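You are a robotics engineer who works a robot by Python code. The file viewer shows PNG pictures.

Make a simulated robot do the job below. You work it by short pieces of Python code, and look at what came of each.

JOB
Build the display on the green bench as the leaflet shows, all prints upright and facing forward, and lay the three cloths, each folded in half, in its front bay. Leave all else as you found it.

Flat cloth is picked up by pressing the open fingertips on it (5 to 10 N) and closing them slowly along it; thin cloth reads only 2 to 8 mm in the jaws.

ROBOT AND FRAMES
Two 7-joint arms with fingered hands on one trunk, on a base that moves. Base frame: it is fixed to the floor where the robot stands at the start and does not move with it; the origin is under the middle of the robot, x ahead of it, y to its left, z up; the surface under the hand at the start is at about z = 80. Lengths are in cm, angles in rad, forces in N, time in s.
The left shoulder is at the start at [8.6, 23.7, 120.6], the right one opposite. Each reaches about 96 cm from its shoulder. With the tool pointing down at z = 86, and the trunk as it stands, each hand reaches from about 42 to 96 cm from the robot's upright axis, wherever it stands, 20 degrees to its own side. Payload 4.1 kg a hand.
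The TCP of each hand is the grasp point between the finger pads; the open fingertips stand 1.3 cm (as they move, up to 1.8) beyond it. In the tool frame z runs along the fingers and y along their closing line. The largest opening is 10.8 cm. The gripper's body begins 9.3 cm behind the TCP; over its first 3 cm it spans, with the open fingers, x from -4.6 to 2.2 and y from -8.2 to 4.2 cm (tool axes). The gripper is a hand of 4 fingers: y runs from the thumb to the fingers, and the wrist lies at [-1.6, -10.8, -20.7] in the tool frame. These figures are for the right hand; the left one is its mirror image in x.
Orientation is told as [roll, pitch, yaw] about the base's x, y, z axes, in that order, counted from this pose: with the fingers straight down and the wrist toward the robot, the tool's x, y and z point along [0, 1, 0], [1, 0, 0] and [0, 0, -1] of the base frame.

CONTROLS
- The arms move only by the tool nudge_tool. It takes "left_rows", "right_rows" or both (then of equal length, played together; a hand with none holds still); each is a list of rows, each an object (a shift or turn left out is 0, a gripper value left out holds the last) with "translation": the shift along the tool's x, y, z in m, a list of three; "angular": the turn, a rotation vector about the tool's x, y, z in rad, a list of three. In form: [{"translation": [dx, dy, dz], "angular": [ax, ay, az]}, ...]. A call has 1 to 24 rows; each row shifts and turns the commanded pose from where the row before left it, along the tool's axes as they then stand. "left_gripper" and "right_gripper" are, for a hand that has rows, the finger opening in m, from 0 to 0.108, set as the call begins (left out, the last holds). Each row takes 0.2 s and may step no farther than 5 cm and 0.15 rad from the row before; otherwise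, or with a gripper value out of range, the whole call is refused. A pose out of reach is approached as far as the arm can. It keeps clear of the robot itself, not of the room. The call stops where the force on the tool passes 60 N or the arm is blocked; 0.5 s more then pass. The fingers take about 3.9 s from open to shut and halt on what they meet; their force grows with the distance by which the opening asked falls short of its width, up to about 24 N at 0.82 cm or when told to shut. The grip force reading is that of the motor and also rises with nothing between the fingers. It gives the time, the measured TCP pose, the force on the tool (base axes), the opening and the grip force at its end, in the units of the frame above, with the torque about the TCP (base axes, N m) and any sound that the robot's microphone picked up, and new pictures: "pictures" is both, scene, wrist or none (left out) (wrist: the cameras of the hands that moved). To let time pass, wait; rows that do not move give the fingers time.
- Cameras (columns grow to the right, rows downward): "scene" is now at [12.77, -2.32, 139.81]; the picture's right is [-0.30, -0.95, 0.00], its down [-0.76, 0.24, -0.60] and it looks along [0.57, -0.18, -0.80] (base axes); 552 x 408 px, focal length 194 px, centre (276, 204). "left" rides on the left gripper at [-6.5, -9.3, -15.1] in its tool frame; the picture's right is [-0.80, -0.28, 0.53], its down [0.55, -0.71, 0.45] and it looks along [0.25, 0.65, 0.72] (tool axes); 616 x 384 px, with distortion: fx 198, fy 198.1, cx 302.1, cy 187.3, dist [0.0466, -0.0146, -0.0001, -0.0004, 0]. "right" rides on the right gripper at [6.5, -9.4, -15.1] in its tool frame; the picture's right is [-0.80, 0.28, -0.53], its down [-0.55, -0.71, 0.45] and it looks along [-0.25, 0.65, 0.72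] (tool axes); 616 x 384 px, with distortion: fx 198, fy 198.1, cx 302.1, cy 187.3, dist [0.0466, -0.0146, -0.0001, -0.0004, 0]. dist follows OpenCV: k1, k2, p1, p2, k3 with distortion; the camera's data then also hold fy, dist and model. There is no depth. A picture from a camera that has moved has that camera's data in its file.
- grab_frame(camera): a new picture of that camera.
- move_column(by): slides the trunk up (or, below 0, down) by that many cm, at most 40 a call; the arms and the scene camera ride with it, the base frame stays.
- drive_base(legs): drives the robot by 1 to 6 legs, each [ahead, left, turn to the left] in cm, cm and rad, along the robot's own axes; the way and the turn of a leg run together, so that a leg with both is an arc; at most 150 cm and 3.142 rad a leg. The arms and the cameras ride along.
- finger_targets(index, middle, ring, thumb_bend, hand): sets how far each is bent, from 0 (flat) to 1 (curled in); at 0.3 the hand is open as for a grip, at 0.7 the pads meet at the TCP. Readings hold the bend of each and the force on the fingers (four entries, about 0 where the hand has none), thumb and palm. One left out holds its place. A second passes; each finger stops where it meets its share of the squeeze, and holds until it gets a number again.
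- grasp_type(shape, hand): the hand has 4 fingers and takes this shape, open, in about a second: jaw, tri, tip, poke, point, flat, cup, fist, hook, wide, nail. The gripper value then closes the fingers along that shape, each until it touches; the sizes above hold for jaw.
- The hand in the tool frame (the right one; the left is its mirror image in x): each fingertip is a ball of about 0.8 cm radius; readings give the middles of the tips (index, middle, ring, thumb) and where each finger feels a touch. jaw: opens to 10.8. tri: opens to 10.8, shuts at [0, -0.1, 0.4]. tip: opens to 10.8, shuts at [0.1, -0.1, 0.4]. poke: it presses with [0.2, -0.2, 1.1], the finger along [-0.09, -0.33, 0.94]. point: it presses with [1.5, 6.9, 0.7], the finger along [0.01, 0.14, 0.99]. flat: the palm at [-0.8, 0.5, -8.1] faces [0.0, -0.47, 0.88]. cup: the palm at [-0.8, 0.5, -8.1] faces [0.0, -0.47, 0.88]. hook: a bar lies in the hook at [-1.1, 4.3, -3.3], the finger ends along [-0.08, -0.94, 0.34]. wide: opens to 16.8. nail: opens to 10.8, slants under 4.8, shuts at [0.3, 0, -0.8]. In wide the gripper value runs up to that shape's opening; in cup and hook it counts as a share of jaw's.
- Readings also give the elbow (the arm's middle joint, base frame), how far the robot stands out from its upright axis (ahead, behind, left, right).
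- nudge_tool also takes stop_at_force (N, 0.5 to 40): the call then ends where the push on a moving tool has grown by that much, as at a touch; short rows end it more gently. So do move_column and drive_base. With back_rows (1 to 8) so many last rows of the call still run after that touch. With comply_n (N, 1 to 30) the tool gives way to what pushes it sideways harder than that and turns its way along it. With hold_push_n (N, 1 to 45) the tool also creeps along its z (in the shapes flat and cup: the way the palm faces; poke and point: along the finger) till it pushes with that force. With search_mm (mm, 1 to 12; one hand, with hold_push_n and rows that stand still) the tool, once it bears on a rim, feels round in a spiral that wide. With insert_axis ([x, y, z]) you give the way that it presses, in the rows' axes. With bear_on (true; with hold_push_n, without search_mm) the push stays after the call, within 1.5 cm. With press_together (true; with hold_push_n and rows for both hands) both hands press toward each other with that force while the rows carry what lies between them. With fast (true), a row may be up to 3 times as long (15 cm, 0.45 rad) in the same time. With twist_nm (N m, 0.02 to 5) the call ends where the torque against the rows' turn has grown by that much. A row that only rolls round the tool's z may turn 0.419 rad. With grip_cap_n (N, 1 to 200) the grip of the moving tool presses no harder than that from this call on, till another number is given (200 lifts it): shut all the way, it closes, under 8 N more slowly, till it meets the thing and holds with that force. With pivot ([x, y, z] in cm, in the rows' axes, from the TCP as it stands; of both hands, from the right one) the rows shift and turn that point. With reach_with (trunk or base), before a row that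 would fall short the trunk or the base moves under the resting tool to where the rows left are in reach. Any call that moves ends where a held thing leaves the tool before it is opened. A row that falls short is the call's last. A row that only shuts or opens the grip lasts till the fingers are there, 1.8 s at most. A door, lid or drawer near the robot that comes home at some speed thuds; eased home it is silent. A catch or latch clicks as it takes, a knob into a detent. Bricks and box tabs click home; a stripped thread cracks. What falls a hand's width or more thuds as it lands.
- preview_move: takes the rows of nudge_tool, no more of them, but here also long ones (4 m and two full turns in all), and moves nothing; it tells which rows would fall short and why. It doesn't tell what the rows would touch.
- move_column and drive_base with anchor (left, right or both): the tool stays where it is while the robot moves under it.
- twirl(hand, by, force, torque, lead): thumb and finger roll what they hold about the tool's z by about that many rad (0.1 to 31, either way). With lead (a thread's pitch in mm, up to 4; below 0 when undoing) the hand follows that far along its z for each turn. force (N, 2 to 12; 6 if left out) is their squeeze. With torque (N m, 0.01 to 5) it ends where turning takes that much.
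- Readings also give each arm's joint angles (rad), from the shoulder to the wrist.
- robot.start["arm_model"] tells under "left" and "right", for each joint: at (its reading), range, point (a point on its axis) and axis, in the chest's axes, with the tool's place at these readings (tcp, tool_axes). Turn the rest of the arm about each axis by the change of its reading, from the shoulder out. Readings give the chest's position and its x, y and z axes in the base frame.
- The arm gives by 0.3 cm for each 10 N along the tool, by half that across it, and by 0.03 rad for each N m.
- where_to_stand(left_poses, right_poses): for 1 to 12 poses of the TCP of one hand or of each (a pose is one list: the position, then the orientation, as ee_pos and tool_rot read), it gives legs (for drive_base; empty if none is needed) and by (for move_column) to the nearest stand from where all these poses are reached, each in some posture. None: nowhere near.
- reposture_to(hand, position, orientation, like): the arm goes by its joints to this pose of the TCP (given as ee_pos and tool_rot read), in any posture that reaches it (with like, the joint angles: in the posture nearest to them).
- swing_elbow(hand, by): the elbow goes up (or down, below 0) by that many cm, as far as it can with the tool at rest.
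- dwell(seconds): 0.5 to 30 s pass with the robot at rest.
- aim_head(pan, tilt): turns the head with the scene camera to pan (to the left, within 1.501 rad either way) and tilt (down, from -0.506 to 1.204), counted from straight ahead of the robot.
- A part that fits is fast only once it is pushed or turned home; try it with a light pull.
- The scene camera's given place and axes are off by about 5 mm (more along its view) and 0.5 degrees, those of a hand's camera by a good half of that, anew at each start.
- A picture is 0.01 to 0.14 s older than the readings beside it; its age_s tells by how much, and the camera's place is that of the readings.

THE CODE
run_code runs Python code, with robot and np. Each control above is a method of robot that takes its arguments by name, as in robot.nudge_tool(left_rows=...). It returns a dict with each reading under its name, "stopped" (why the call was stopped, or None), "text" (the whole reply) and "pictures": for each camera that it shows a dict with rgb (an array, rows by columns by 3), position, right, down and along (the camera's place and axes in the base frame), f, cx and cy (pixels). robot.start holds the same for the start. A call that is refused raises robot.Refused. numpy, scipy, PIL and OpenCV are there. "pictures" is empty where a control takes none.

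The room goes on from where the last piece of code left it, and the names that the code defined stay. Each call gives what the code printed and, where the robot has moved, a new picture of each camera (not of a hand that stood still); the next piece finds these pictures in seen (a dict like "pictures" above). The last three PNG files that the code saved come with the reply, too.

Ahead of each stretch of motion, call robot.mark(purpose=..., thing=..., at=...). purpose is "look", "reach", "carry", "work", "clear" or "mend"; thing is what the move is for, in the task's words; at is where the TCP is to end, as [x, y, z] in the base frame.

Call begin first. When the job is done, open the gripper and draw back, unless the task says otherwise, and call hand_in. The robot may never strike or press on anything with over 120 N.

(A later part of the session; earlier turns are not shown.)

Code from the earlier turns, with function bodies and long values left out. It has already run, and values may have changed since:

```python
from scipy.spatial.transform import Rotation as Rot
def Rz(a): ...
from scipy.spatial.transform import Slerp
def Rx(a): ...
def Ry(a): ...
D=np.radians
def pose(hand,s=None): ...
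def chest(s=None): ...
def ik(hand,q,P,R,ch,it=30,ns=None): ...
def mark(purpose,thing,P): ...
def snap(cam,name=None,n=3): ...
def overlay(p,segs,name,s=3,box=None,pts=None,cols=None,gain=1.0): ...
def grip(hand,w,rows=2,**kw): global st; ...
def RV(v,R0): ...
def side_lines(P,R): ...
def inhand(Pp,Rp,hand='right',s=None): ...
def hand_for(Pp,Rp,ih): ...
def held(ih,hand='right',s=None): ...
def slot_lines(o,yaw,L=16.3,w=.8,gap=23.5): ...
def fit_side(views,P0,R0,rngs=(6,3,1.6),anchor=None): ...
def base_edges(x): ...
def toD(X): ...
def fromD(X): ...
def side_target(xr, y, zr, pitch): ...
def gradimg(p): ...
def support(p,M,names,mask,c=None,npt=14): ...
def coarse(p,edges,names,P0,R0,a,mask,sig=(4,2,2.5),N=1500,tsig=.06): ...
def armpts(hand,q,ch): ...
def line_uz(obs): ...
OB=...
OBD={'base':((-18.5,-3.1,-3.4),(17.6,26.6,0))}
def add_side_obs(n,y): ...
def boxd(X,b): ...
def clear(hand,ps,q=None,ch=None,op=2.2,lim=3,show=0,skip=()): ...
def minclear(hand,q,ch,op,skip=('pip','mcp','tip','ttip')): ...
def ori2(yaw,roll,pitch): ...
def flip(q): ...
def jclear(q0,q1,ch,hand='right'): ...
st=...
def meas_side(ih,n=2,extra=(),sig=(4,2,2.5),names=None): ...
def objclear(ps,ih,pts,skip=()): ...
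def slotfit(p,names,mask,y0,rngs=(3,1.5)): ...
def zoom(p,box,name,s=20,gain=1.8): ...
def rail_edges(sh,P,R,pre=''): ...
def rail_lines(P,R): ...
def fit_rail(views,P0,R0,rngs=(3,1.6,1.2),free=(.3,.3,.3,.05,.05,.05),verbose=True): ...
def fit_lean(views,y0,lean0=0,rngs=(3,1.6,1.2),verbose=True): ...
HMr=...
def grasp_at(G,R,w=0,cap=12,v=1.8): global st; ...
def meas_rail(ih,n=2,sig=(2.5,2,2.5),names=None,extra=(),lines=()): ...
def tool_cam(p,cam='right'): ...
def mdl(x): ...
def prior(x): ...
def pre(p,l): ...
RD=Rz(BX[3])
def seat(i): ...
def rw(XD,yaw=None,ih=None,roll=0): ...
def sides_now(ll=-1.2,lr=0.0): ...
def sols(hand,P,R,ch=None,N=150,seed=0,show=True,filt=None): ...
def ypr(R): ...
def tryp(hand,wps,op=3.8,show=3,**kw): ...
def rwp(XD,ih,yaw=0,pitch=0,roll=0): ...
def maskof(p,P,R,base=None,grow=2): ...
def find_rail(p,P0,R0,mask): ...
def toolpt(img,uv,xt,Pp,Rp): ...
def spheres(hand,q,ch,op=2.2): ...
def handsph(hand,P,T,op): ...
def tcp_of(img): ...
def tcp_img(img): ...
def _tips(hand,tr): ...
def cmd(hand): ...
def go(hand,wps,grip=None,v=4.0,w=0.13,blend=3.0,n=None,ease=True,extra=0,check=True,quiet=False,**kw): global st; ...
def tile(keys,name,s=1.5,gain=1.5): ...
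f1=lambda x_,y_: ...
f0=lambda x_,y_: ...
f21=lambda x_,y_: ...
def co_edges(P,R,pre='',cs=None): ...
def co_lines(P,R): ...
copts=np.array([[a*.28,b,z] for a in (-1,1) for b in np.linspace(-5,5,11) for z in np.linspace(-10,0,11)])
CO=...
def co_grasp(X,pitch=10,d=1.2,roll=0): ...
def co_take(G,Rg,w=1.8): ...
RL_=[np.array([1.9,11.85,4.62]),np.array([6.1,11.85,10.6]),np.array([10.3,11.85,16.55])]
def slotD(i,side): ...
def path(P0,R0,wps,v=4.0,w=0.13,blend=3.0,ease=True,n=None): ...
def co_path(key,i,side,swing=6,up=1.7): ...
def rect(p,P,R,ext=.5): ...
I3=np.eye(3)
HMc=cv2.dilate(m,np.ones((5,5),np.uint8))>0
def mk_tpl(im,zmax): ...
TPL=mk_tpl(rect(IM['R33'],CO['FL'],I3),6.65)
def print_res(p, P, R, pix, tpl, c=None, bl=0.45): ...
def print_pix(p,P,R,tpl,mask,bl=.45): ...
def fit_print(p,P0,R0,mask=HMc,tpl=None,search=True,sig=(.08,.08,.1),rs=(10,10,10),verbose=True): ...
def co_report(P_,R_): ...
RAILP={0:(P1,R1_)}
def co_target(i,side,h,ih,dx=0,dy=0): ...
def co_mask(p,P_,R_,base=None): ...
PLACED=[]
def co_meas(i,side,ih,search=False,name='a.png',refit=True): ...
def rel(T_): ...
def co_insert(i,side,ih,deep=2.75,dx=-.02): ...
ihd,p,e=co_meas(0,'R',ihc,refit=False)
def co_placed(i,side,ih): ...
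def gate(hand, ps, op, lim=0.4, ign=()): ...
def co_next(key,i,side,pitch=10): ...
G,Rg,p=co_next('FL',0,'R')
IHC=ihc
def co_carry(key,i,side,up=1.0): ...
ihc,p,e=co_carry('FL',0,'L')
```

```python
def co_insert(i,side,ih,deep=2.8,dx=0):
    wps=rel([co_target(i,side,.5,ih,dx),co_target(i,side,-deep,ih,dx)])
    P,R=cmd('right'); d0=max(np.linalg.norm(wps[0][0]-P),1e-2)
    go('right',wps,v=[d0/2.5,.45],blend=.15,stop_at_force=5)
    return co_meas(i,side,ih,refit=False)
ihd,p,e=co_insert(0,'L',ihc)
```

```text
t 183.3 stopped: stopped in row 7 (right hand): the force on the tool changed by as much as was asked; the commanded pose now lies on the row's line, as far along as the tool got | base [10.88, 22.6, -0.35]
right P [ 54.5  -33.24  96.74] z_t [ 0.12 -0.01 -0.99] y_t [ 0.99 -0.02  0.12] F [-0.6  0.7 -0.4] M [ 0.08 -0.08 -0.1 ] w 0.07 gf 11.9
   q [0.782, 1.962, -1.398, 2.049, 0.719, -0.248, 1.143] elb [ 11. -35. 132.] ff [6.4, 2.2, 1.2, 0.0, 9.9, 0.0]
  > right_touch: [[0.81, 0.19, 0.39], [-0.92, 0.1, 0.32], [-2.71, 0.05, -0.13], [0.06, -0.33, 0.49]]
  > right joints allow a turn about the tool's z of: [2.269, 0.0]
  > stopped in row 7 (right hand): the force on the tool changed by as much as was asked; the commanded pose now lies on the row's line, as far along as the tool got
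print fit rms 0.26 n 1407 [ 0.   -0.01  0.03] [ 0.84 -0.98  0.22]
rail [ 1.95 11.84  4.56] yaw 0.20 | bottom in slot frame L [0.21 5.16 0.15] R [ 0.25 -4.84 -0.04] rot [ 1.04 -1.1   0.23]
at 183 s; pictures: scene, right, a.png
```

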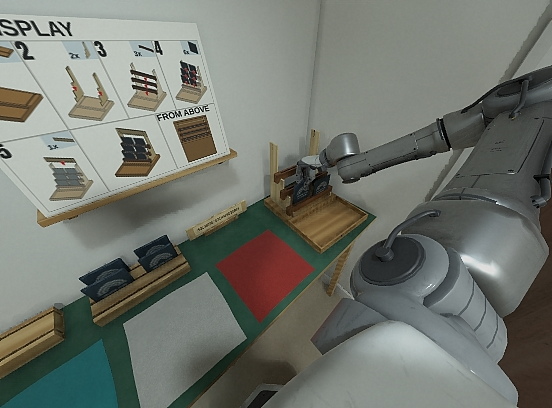

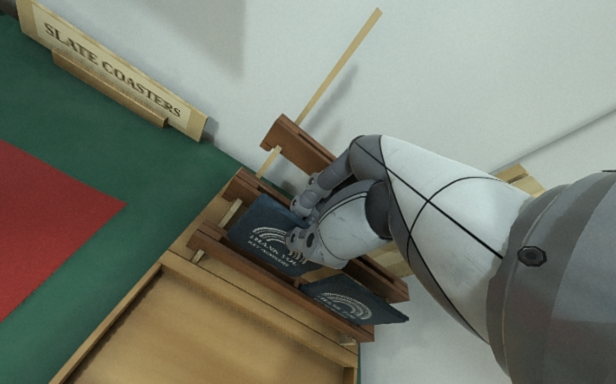

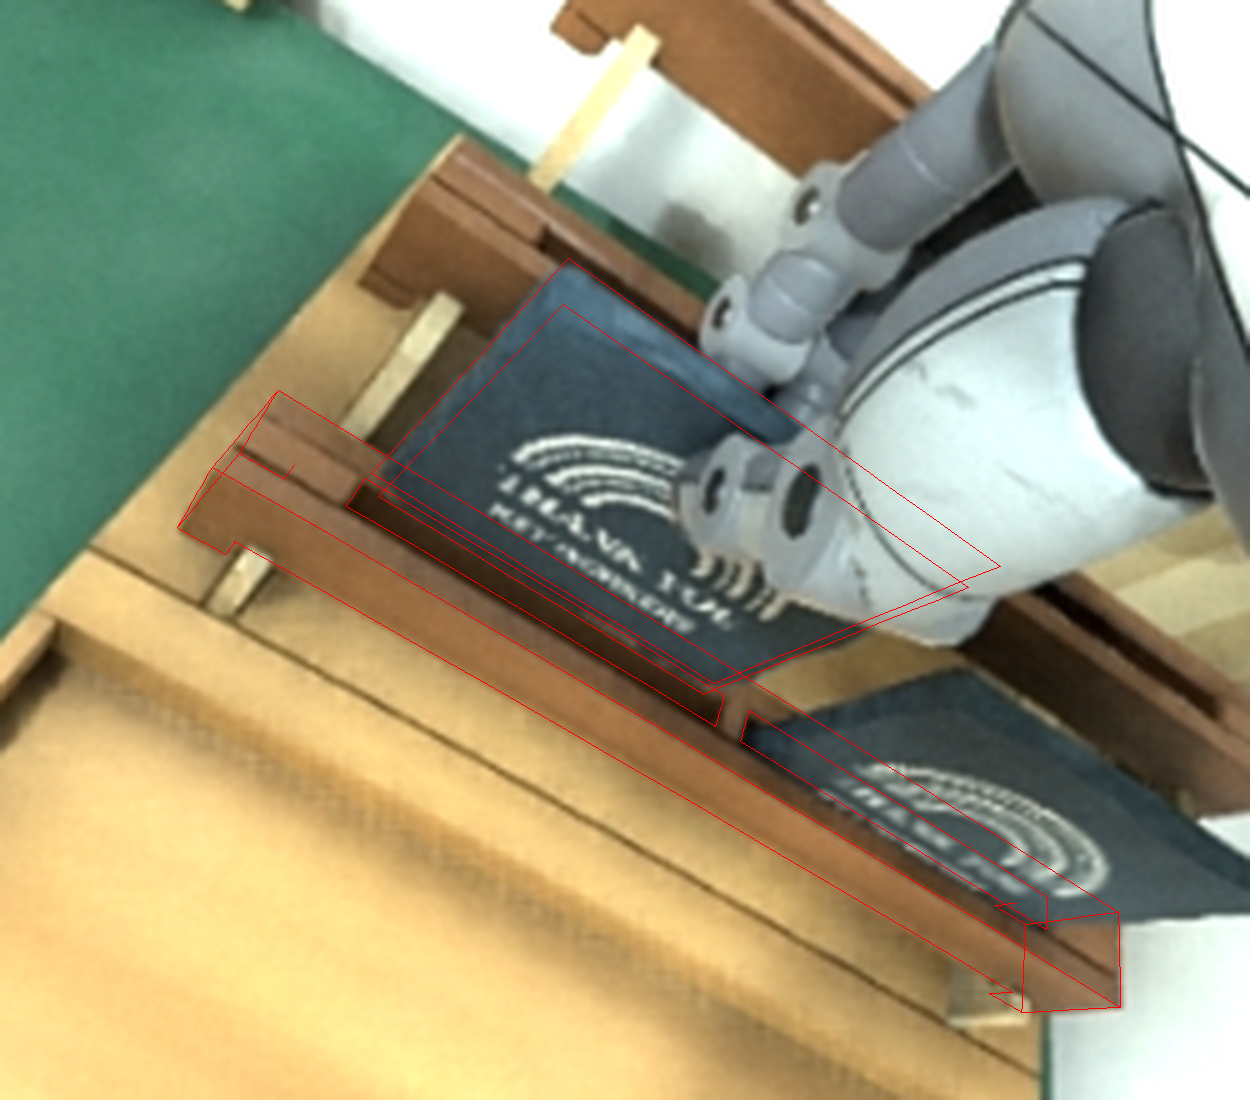

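```python
def co_target(i,side,h,ih,dx=0,dy=0,roll=.5):
    Pr_,Rr_=RAILP[i]; Rr_=Rz(np.arctan2(Rr_[1,0],Rr_[0,0])); Rt=Rr_@Rx(D(roll))
    return hand_for(Pr_+Rr_@[dx,5.6*(1 if side=='L' else -1)+dy,h]+Rt@[0,0,10],Rt,ih)
P,R=cmd('right'); mark('mend','coaster',P)
go('right',[(P+RD@[0,0,.3],R),(P+RD@[-.2,-.08,.4],R)],v=.2,blend=0,ease=False)
ihc,p,e=co_meas(0,'L',ihd)
```

```text
t 184.4 stopped: None | base [10.88, 22.6, -0.35]
right P [ 54.32 -33.33  97.16] z_t [ 0.12 -0.01 -0.99] y_t [ 0.99 -0.02  0.12] F [-0.7  0.4 -1.3] M [ 0.12 -0.07  0.11] w 0.04 gf 11.6
   q [0.782, 1.972, -1.391, 2.056, 0.745, -0.25, 1.121] elb [ 11. -35. 133.] ff [6.0, 2.8, 1.0, 0.0, 9.6, 0.1]
  > right_touch: [[0.81, 0.21, 0.42], [-0.9, 0.08, 0.33], [-2.7, 0.09, -0.12], [0.06, -0.26, 0.38]]
  > right joints allow a turn about the tool's z of: [2.269, 0.0]
print fit rms 0.25 n 1484 [-0.02  0.   -0.04] [-0.35  1.02 -0.36]
rail [ 1.95 11.81  4.57] yaw 0.18 | bottom in slot frame L [-0.1   5.04  0.49] R [-0.12 -4.95  0.37] rot [ 0.7  -0.12 -0.11]
at 184 s; pictures: scene, right, a.png
```

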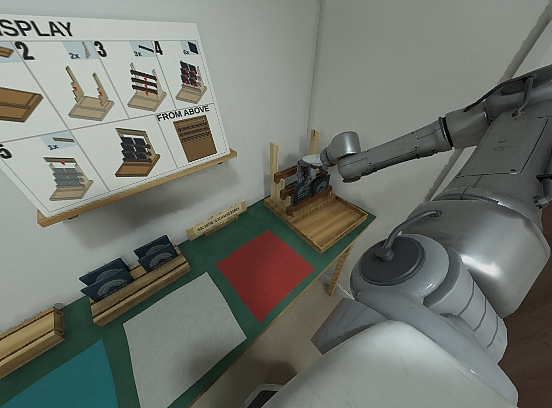

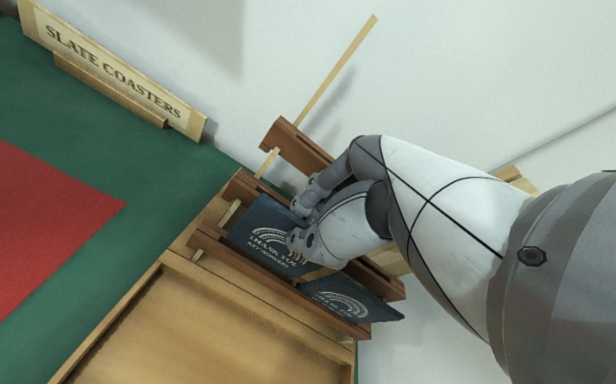

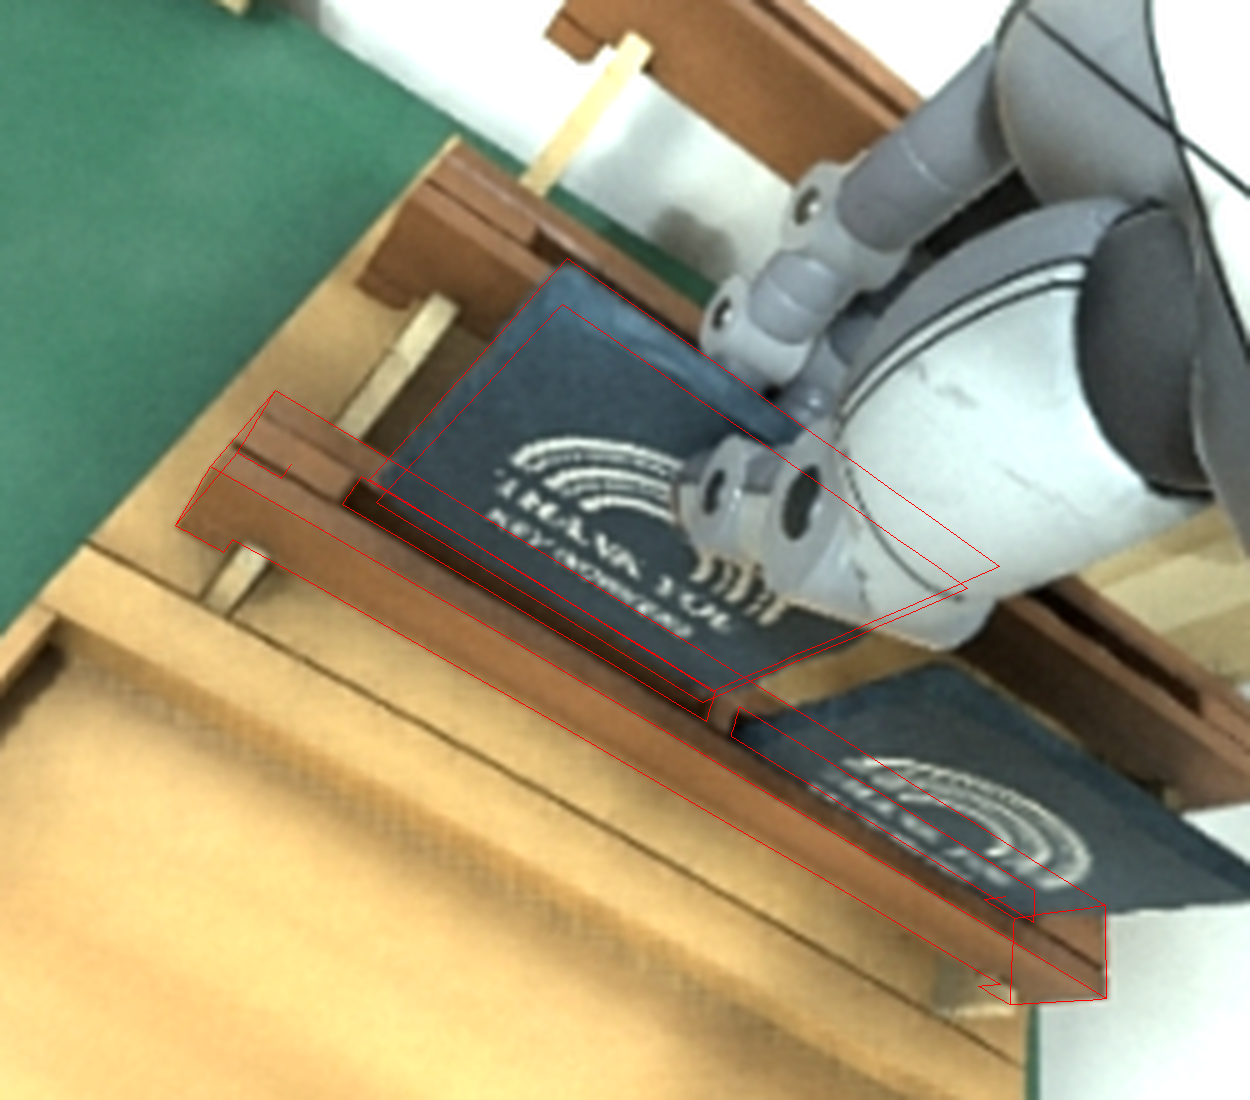

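```python
P,R=cmd('right'); mark('carry','coaster',P+[0,0,-2.8])
go('right',[(P+RD@[.03,-.03,-3.25],R)],v=.45,stop_at_force=5)
ihd,p,e=co_meas(0,'L',ihc,refit=False)
```

```text
t 187.0 stopped: stopped in row 10 (right hand): the force on the tool changed by as much as was asked; the commanded pose now lies on the row's line, as far along as the tool got | base [10.88, 22.6, -0.35]
right P [ 54.35 -33.28  94.32] z_t [ 0.12 -0.01 -0.99] y_t [ 0.99 -0.02  0.12] F [-0.  -0.2  1.5] M [ 0.26  0.2  -0.02] w 0.15 gf 11.6
   q [0.752, 1.927, -1.442, 2.0, 0.483, -0.199, 1.349] elb [ 12. -36. 131.] ff [6.3, 2.3, 1.1, 0.0, 9.8, 0.0]
  > right_touch: [[0.92, 0.15, 0.44], [-0.89, 0.18, 0.23], [-2.74, 0.03, -0.1], [0.1, -0.29, 0.35]]
  > right joints allow a turn about the tool's z of: [2.443, 0.0]
  > stopped in row 10 (right hand): the force on the tool changed by as much as was asked; the commanded pose now lies on the row's line, as far along as the tool got
print fit rms 0.22 n 1545 [0.01 0.01 0.02] [0.14 1.01 0.03]
rail [ 1.95 11.81  4.57] yaw 0.18 | bottom in slot frame L [-0.23  5.13 -2.31] R [-0.24 -4.87 -2.46] rot [ 0.85  0.89 -0.07]
at 187 s; pictures: scene, right, a.png
```

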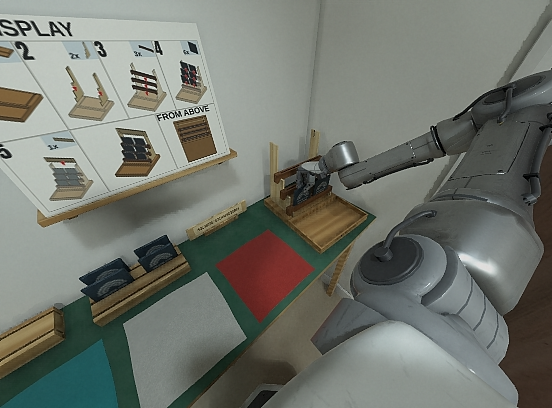

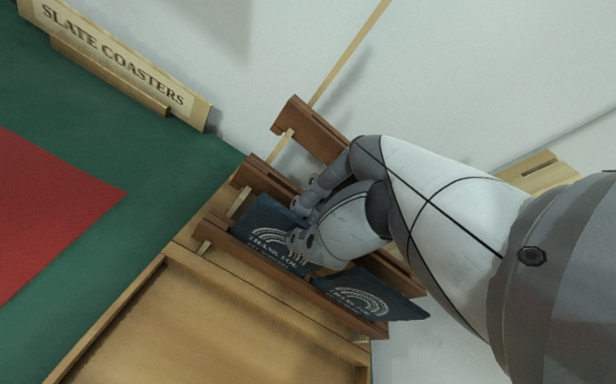

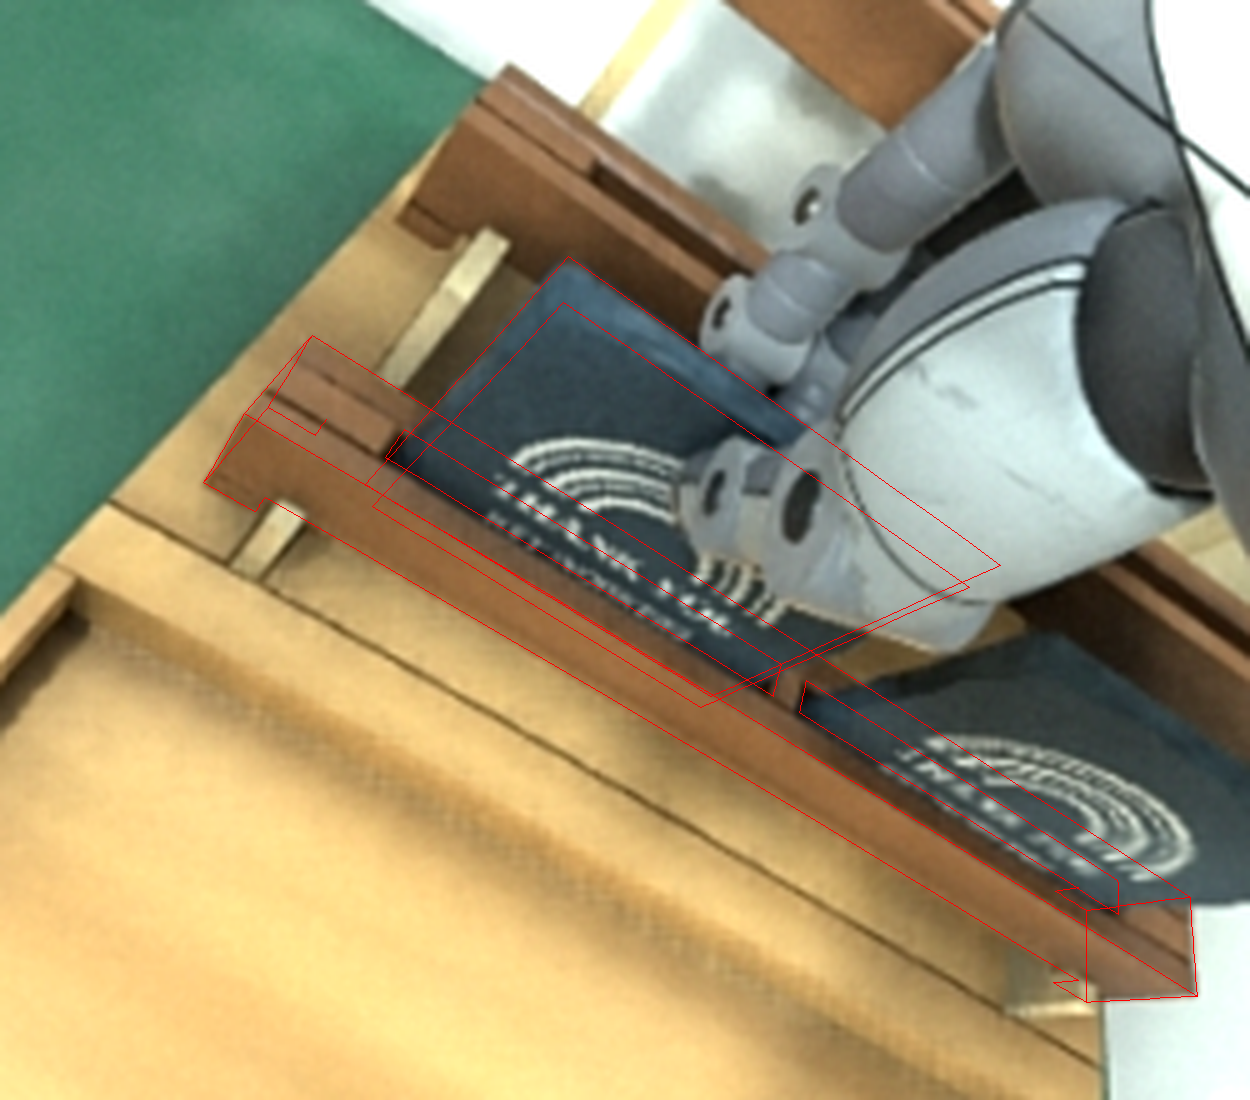

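```python
IHC=((IHC[0]+ihc[0])/2,Slerp([0,1],Rot.from_matrix([IHC[1],ihc[1]]))([.5]).as_matrix()[0])
def co_target(i,side,h,ih,dx=-.08,dy=.05,roll=.8):
    Pr_,Rr_=RAILP[i]; Rr_=Rz(np.arctan2(Rr_[1,0],Rr_[0,0])); Rt=Rr_@Rx(D(roll))
    return hand_for(Pr_+Rr_@[dx,5.6*(1 if side=='L' else -1)+dy,h]+Rt@[0,0,10],Rt,ih)
def co_insert(i,side,ih,deep=2.8):
    wps=rel([co_target(i,side,.6,ih),co_target(i,side,.3,ih),co_target(i,side,-deep,ih)])
    P,R=cmd('right'); d0=max(np.linalg.norm(wps[0][0]-P),1e-2)
    go('right',wps,v=[d0/2.5,.17,.45],blend=.1,stop_at_force=5)
    return co_meas(i,side,ih,refit=False)
co_placed(0,'L',ihd)
G,Rg,p=co_next('MR',0,'L')
print(fit_print(p,CO['MR'],I3,HMr|HMc,search=False,sig=(.3,.3,.06),rs=(.3,3,1))[0])
```

```text
least clearance (1.86, 'tip', 'cMR', 15) rows 16
t 188.4 stopped: None | base [10.88, 22.6, -0.35]
right P [ 54.35 -33.3   94.33] z_t [ 0.12 -0.01 -0.99] y_t [ 0.99 -0.02  0.12] F [ 0.1 -0.1  1.6] M [ 0.22  0.2  -0.03] w 1.78 gf 0.1
   q [0.75, 1.927, -1.442, 2.0, 0.482, -0.199, 1.351] elb [ 12. -36. 131.] ff [0.0, 0.0, 0.0, 0.1, 0.1, 0.0]
  > left_mean force: [-0.07, -0.16, -0.25]
  > right_mean force: [0.03, -0.1, 1.79]
  > right joints allow a turn about the tool's z of: [2.443, 0.0]
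   tips [[0.87, 1.65, 0.45], [-0.99, 1.68, 0.45], [-2.69, 1.71, -0.02], [-0.03, -1.64, 0.31]]
t 192.6 stopped: None | base [10.88, 22.6, -0.35]
right P [65.93 21.12 93.21] z_t [ 0.17  0.   -0.98] y_t [0.98 0.   0.17] F [-1.1  1.6 -1.4] M [-0.09 -0.21 -0.09] w 1.78 gf 0.0
   q [1.171, 0.698, -1.384, 2.068, 0.424, -1.524, 1.676] elb [ 45. -14. 112.] ff [0.0, 0.0, 0.1, 0.1, 0.1, 0.0]
  > right joints allow a turn about the tool's z of: [1.396, -1.396]
print fit rms 0.24 n 1268 [ 0.08 -0.02 -0.  ] [ 0.2  -0.08  0.14]
[66.53 21.73 90.55]
at 193 s; pictures: scene, right, a.png
```

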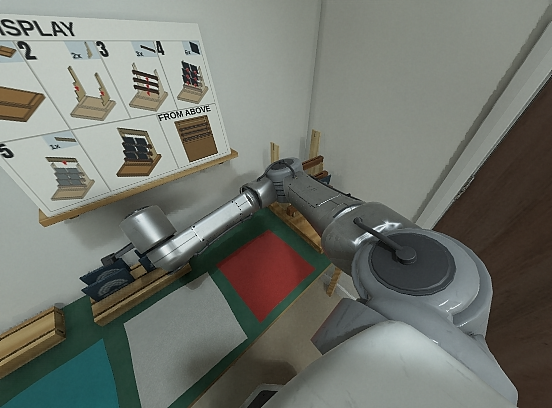

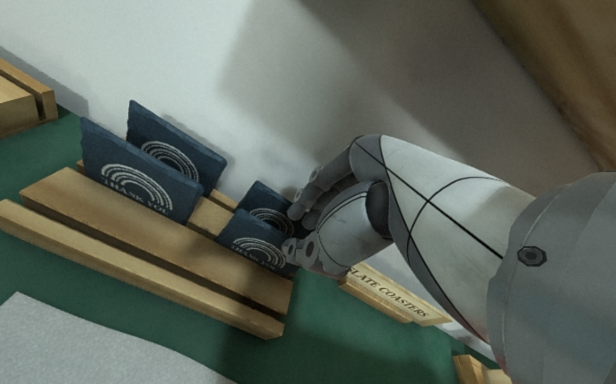

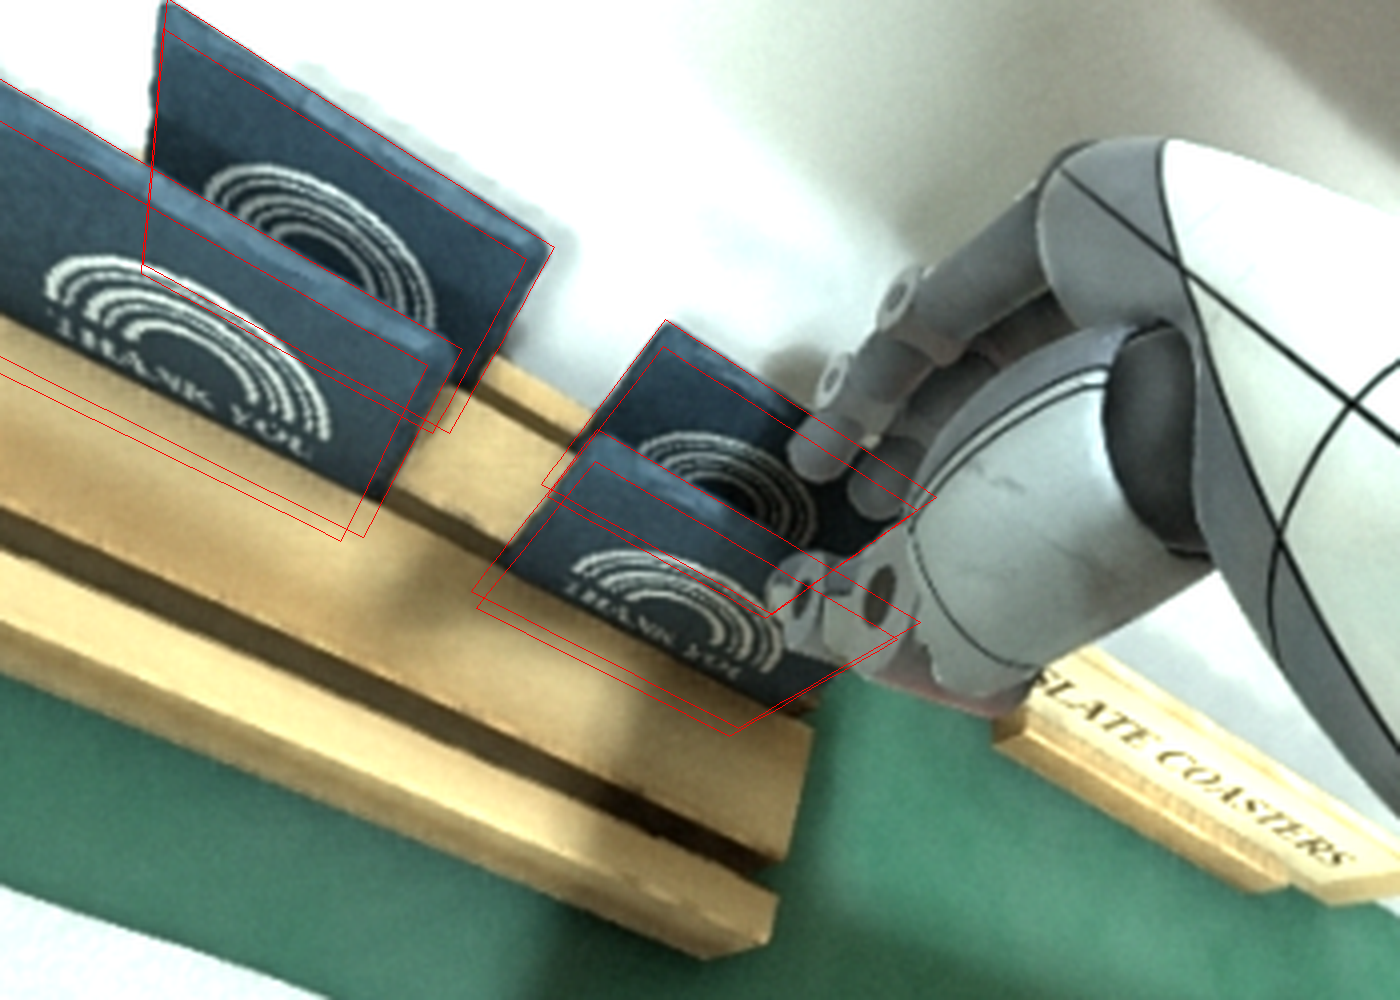

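```python
def co_carry(key,i,side,up=1.0):
    X=CO[key]; P,R=cmd('right'); OB.pop('c'+key,None)
    S_=slotD(i,side); top=S_[2]+10+up
    if i not in RAILP: RAILP[i]=(fromD(RL_[i]),RD@Rz(D(.2)))
    fin=co_target(i,side,up,IHC)
    cross=hand_for(fromD([4.0,26,top+2.4]),RD,IHC)
    near=hand_for(fromD([S_[0]-1.0,S_[1]+(2.5 if side=='R' else .3),top+2.0]),RD,IHC)
    Rmid=Slerp([0,1],Rot.from_matrix([R,fin[1]]))([.5]).as_matrix()[0]
    wps=[(P+[0,0,4.4],R),(np.array([max(P[0]-6,59),P[1]-4,P[2]+6.8]),R),(np.array([57.5,0,(P[2]+6.5+cross[0][2])/2+.5]),Rmid),cross,near,fin]
    vs=[1.8,3.5,4.9,4.9,4.2,1.8]; ps=path(P,R,wps,v=vs)
    objclear(ps[3:],IHC,copts,skip=('table',)); gate('right',ps,.2,.8)
    mark('carry','coaster',fin[0]); go('right',wps,v=vs)
    return co_meas(i,side,IHC,search=True)
CO['MR'][0]=CO['ML'][0]=66.5; G,Rg=co_grasp(CO['MR'])
co_take(G,Rg)
ihc,p,e=co_carry('MR',1,'R')
```

```text
t 194.8 stopped: None | base [10.88, 22.6, -0.35]
right P [66.5  21.9  89.33] z_t [ 0.17  0.   -0.98] y_t [0.98 0.   0.17] F [-1.4 -0.1  1. ] M [ 0.34 -0.05  0.06] w 1.78 gf 0.0
   q [1.134, 0.656, -1.431, 1.993, 0.361, -1.473, 1.691] elb [ 45. -13. 110.] ff [0.0, 0.0, 0.1, 0.0, 0.0, 0.1]
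  > right joints allow a turn about the tool's z of: [1.396, -1.396]
t 196.5 stopped: None | base [10.88, 22.6, -0.35]
right P [66.52 21.87 89.31] z_t [ 0.17 -0.   -0.98] y_t [0.98 0.   0.17] F [-2.4 -1.3  1.3] M [ 0.22 -0.07  0.14] w 0.04 gf 12.0
   q [1.134, 0.656, -1.431, 1.991, 0.361, -1.471, 1.689] elb [ 45. -13. 110.] ff [6.3, 2.9, 2.6, 0.0, 12.0, 0.1]
  > left_mean force: [-1.11, 0.44, -0.2]
  > right_mean force: [-1.37, 0.12, 1.31]
  > right_touch: [[0.83, 0.13, 0.37], [-1.07, 0.07, 0.3], [-2.72, 0.06, -0.02], [0.18, -0.47, 0.4]]
  > right joints allow a turn about the tool's z of: [1.396, -1.396]
   tips [[0.89, 0.63, 0.51], [-0.97, 0.74, 0.38], [-2.69, 0.75, 0.14], [0.19, -0.95, 0.28]]
obj [('rail2', (0.9, 18)), ('sRc', (1.3, 18)), ('crack', (2.0, 0)), ('c0L', (2.1, 11)), ('sLc', (2.5, 13)), ('c0R', (2.5, 14)), ('rail3', (2.8, 18)), ('sRb', (2.9, 18))]
least clearance (1.02, 'dip', 'cBR', 0) rows 22
t 202.2 stopped: None | base [10.88, 22.6, -0.35]
right P [ 57.68 -44.69 103.76] z_t [ 0.11 -0.   -0.99] y_t [0.99 0.   0.11] F [-1.1  1.2 -0.7] M [ 0.12  0.   -0.01] w 0.0 gf 12.2
   q [0.902, 1.909, -1.185, 1.653, 1.934, -0.532, -0.073] elb [ 13. -36. 132.] ff [8.4, 1.6, 2.3, 0.0, 12.3, 0.0]
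  > right_touch: [[0.84, 0.11, 0.46], [-0.98, -0.04, 0.44], [-2.72, -0.01, -0.03], [0.11, -0.45, 0.34]]
  > right joints allow a turn about the tool's z of: [0.0, -1.396]
print fit rms 0.21 n 1367 [-0.07  0.    0.  ] [ 0.44 -1.1   3.04]
rail [ 6.14 11.92 10.53] yaw 0.13 | bottom in slot frame L [-0.3   5.04  1.15] R [ 0.21 -4.95  0.99] rot [ 0.96 -1.    2.92]
at 202 s; pictures: scene, right, a.png
```

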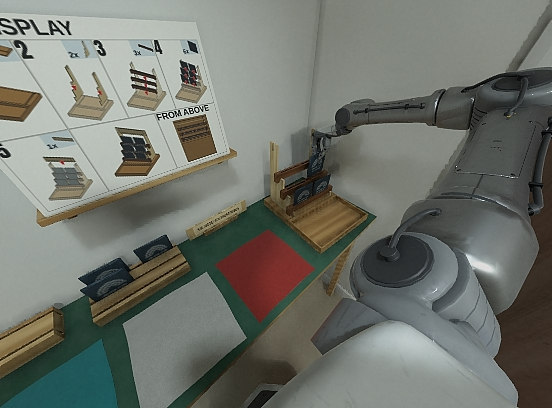

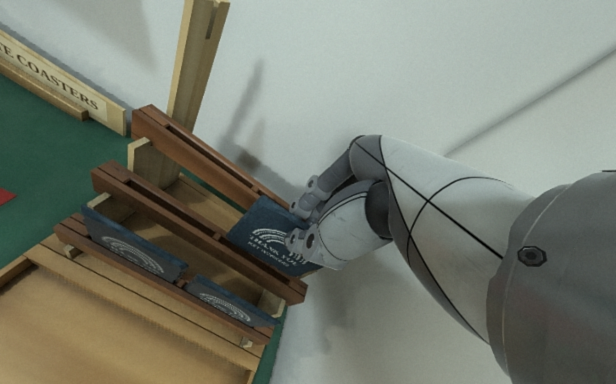

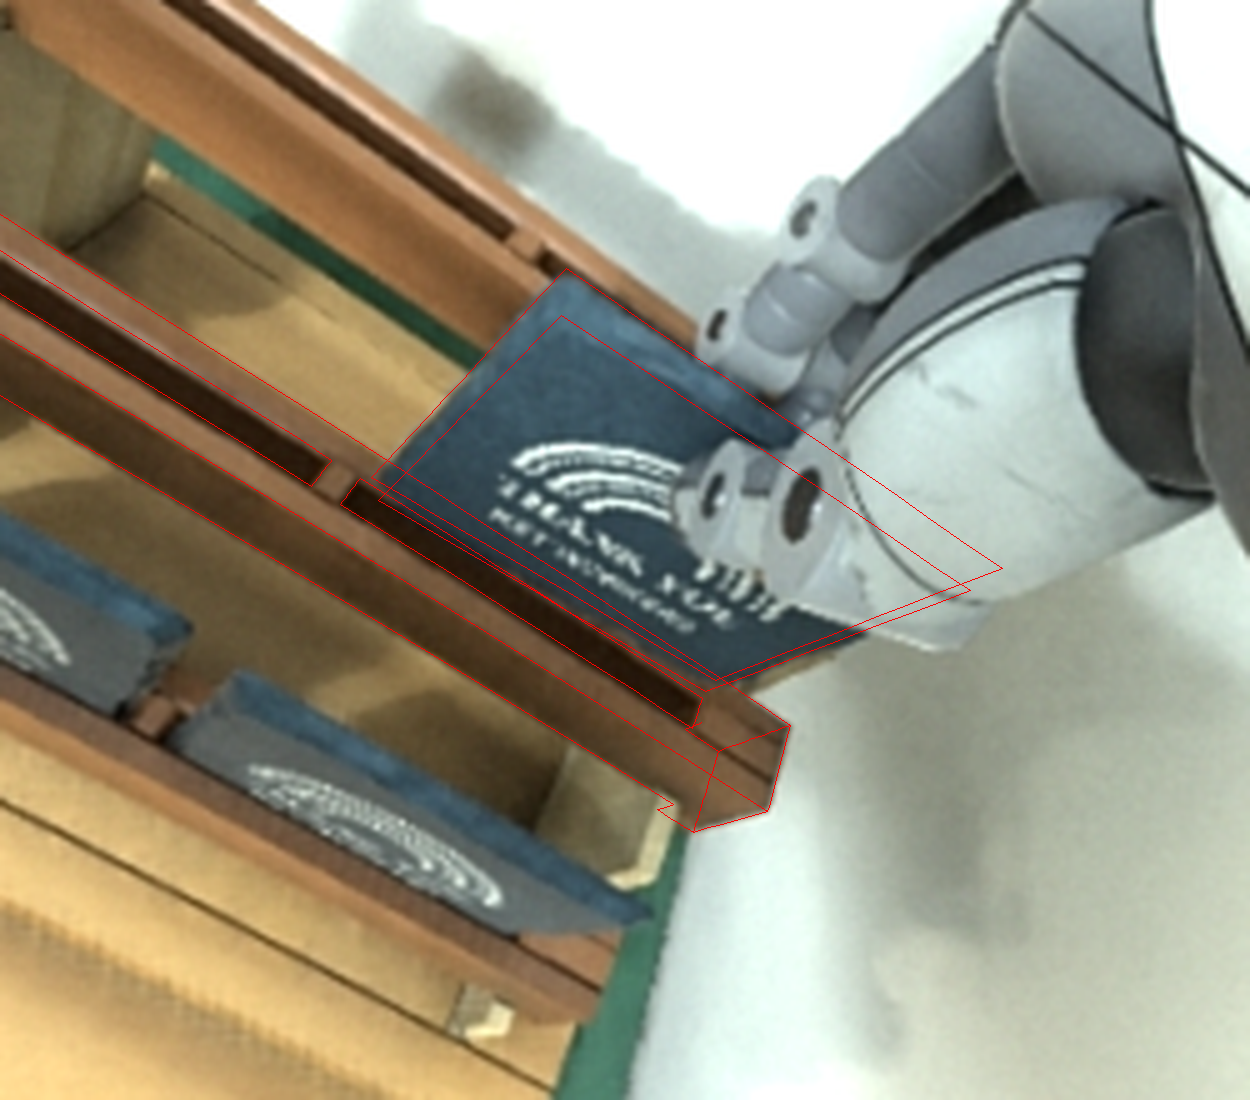

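```python
ihd,p,e=co_insert(1,'R',ihc)
```

```text
t 205.7 stopped: stopped in row 14 (right hand): the force on the tool changed by as much as was asked; the commanded pose now lies on the row's line, as far along as the tool got | base [10.88, 22.6, -0.35]
right P [ 57.88 -44.68 100.3 ] z_t [ 0.09 -0.   -1.  ] y_t [ 0.99 -0.05  0.09] F [-2.1  0.4  0. ] M [ 0.   -0.27 -0.13] w 0.0 gf 11.7
   q [0.853, 1.874, -1.211, 1.67, 1.803, -0.463, 0.073] elb [ 14. -36. 131.] ff [8.6, 1.7, 1.6, 0.1, 12.3, 0.0]
  > right_touch: [[0.95, 0.13, 0.34], [-1.0, 0.06, 0.39], [-2.64, -0.03, -0.04], [0.12, -0.46, 0.37]]
  > right joints allow a turn about the tool's z of: [0.0, 0.0]
  > stopped in row 14 (right hand): the force on the tool changed by as much as was asked; the commanded pose now lies on the row's line, as far along as the tool got
print fit rms 0.19 n 1440 [0.01 0.   0.03] [-0.22  1.46  0.03]
rail [ 6.14 11.92 10.53] yaw 0.13 | bottom in slot frame L [-0.21  5.06 -2.27] R [-0.18 -4.93 -2.43] rot [0.92 1.31 0.17]
at 206 s; pictures: scene, right, a.png
```

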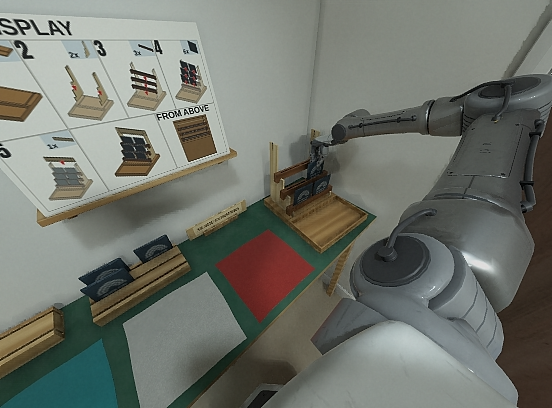

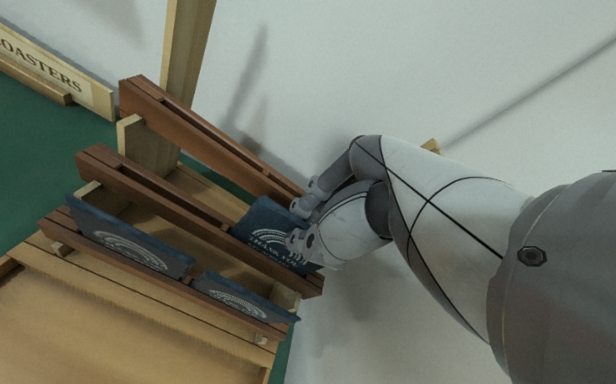

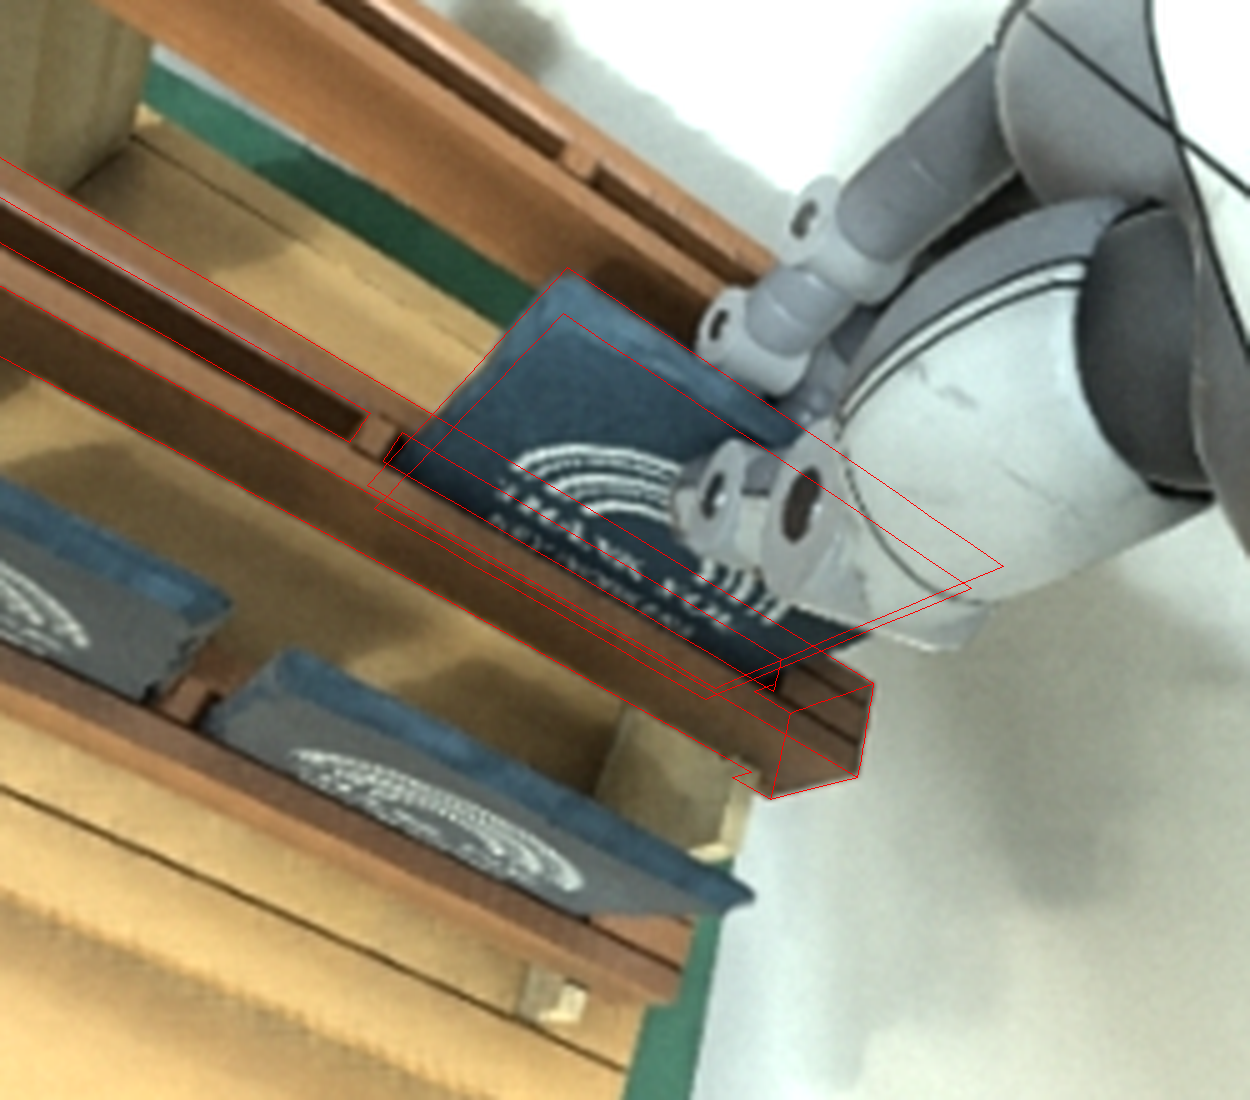

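```python
IHC=((IHC[0]+ihc[0])/2,Slerp([0,1],Rot.from_matrix([IHC[1],ihc[1]]))([.5]).as_matrix()[0])
co_placed(1,'R',ihd)
def co_fetch(key,i,side,pitch=10):
    G,Rg,p=co_next(key,i,side,pitch)
    P_,R_=fit_print(p,CO[key],I3,HMr|HMc,search=False,sig=(.3,.3,.06),rs=(.3,3,1))
    rms=np.sqrt(np.mean(print_res(p,P_,R_,print_pix(p,P_,R_,TPL,HMr|HMc),TPL)**2)); print(key,P_,rms)
    assert rms<.45 and np.linalg.norm(P_-CO[key])<.3
    co_take(G,Rg)
co_fetch('ML',1,'R')
ihc,p,e=co_carry('ML',1,'L')
```

```text
least clearance (1.87, 'tip', 'c1R', 3) rows 21
t 207.2 stopped: None | base [10.88, 22.6, -0.35]
right P [ 57.86 -44.69 100.25] z_t [ 0.09 -0.01 -1.  ] y_t [ 0.99 -0.05  0.09] F [-1.1  0.4 -0.2] M [ 0.04 -0.02  0.08] w 1.74 gf 0.0
   q [0.852, 1.876, -1.213, 1.672, 1.803, -0.459, 0.073] elb [ 14. -36. 131.] ff [0.1, 0.1, 0.0, 0.1, 0.1, 0.0]
  > left_mean force: [-0.97, -0.53, -1.23]
  > right_mean force: [-1.15, 0.77, 0.1]
  > right joints allow a turn about the tool's z of: [0.0, 0.0]
   tips [[0.92, 1.7, 0.51], [-0.96, 1.61, 0.38], [-2.68, 1.64, 0.05], [-0.12, -1.73, 0.22]]
t 212.4 stopped: None | base [10.88, 22.6, -0.35]
right P [65.89 34.57 93.2 ] z_t [ 0.17 -0.   -0.98] y_t [0.98 0.   0.17] F [0.7 0.7 0. ] M [0.16 0.22 0.  ] w 1.7 gf 0.2
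   q [1.26, 0.361, -1.388, 1.82, 0.447, -1.616, 1.707] elb [ 48.  -1. 110.] ff [0.0, 0.1, 0.1, 0.0, 0.1, 0.0]
  > right joints allow a turn about the tool's z of: [1.396, -1.396]
print fit rms 0.21 n 1328 [-0.01  0.09  0.01] [ 0.28 -0.1   0.25]
ML [66.49 35.31 90.56] 0.2123089923599557
t 214.7 stopped: None | base [10.88, 22.6, -0.35]
right P [66.53 35.36 89.35] z_t [ 0.17 -0.   -0.98] y_t [0.98 0.   0.17] F [ 0.5 -0.   0.9] M [0.29 0.23 0.16] w 1.7 gf 0.0
   q [1.216, 0.321, -1.426, 1.735, 0.391, -1.555, 1.714] elb [ 47.  -0. 108.] ff [0.0, 0.0, 0.0, 0.0, 0.0, 0.1]
  > right joints allow a turn about the tool's z of: [1.571, -1.396]
t 216.4 stopped: None | base [10.88, 22.6, -0.35]
right P [66.55 35.37 89.39] z_t [ 0.17 -0.   -0.98] y_t [0.98 0.   0.17] F [0.8 1.1 0.2] M [0.09 0.28 0.02] w 0.0 gf 11.6
   q [1.216, 0.321, -1.426, 1.735, 0.393, -1.555, 1.712] elb [ 47.  -0. 108.] ff [7.2, 2.6, 2.6, 0.1, 12.4, 0.0]
  > left_mean force: [0.09, -0.62, -1.08]
  > right_mean force: [0.91, 0.07, 0.91]
  > right_touch: [[0.98, -0.01, 0.37], [-0.99, -0.01, 0.31], [-2.68, 0.14, 0.01], [0.08, -0.49, 0.39]]
  > right joints allow a turn about the tool's z of: [1.571, -1.396]
   tips [[0.99, 0.51, 0.42], [-1.01, 0.58, 0.38], [-2.72, 0.61, 0.11], [0.08, -1.04, 0.28]]
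obj [('rail2', (0.8, 18)), ('sLc', (1.1, 18)), ('c1R', (1.1, 18)), ('crack', (2.0, 0)), ('c0L', (2.2, 14)), ('rail3', (2.8, 18)), ('sLb', (2.9, 18)), ('c0R', (3.2, 16))]
least clearance (1.0, 'dip', 'cBL', 0) rows 22
t 221.5 stopped: None | base [10.88, 22.6, -0.35]
right P [ 58.71 -33.73 103.67] z_t [ 0.1  -0.01 -0.99] y_t [ 0.99 -0.02  0.1 ] F [-0.6  1.5 -1.5] M [-0.08  0.01 -0.06] w 0.07 gf 11.7
   q [0.756, 1.925, -1.047, 1.986, 1.346, -0.511, 0.618] elb [ 12. -35. 132.] ff [7.3, 2.0, 1.9, 0.0, 11.4, 0.0]
  > right_touch: [[0.88, 0.1, 0.42], [-0.92, 0.0, 0.28], [-2.72, -0.08, -0.04], [0.0, -0.37, 0.4]]
  > right joints allow a turn about the tool's z of: [2.443, 0.0]
print fit rms 0.20 n 1499 [-0.07  0.09 -0.02] [ 0.24  0.31 -0.2 ]
rail [ 6.24 11.92 10.47] yaw 0.18 | bottom in slot frame L [-0.14  4.95  1.07] R [-0.18 -5.05  0.93] rot [ 0.84  0.31 -0.28]
at 222 s; pictures: scene, right, a.png
```

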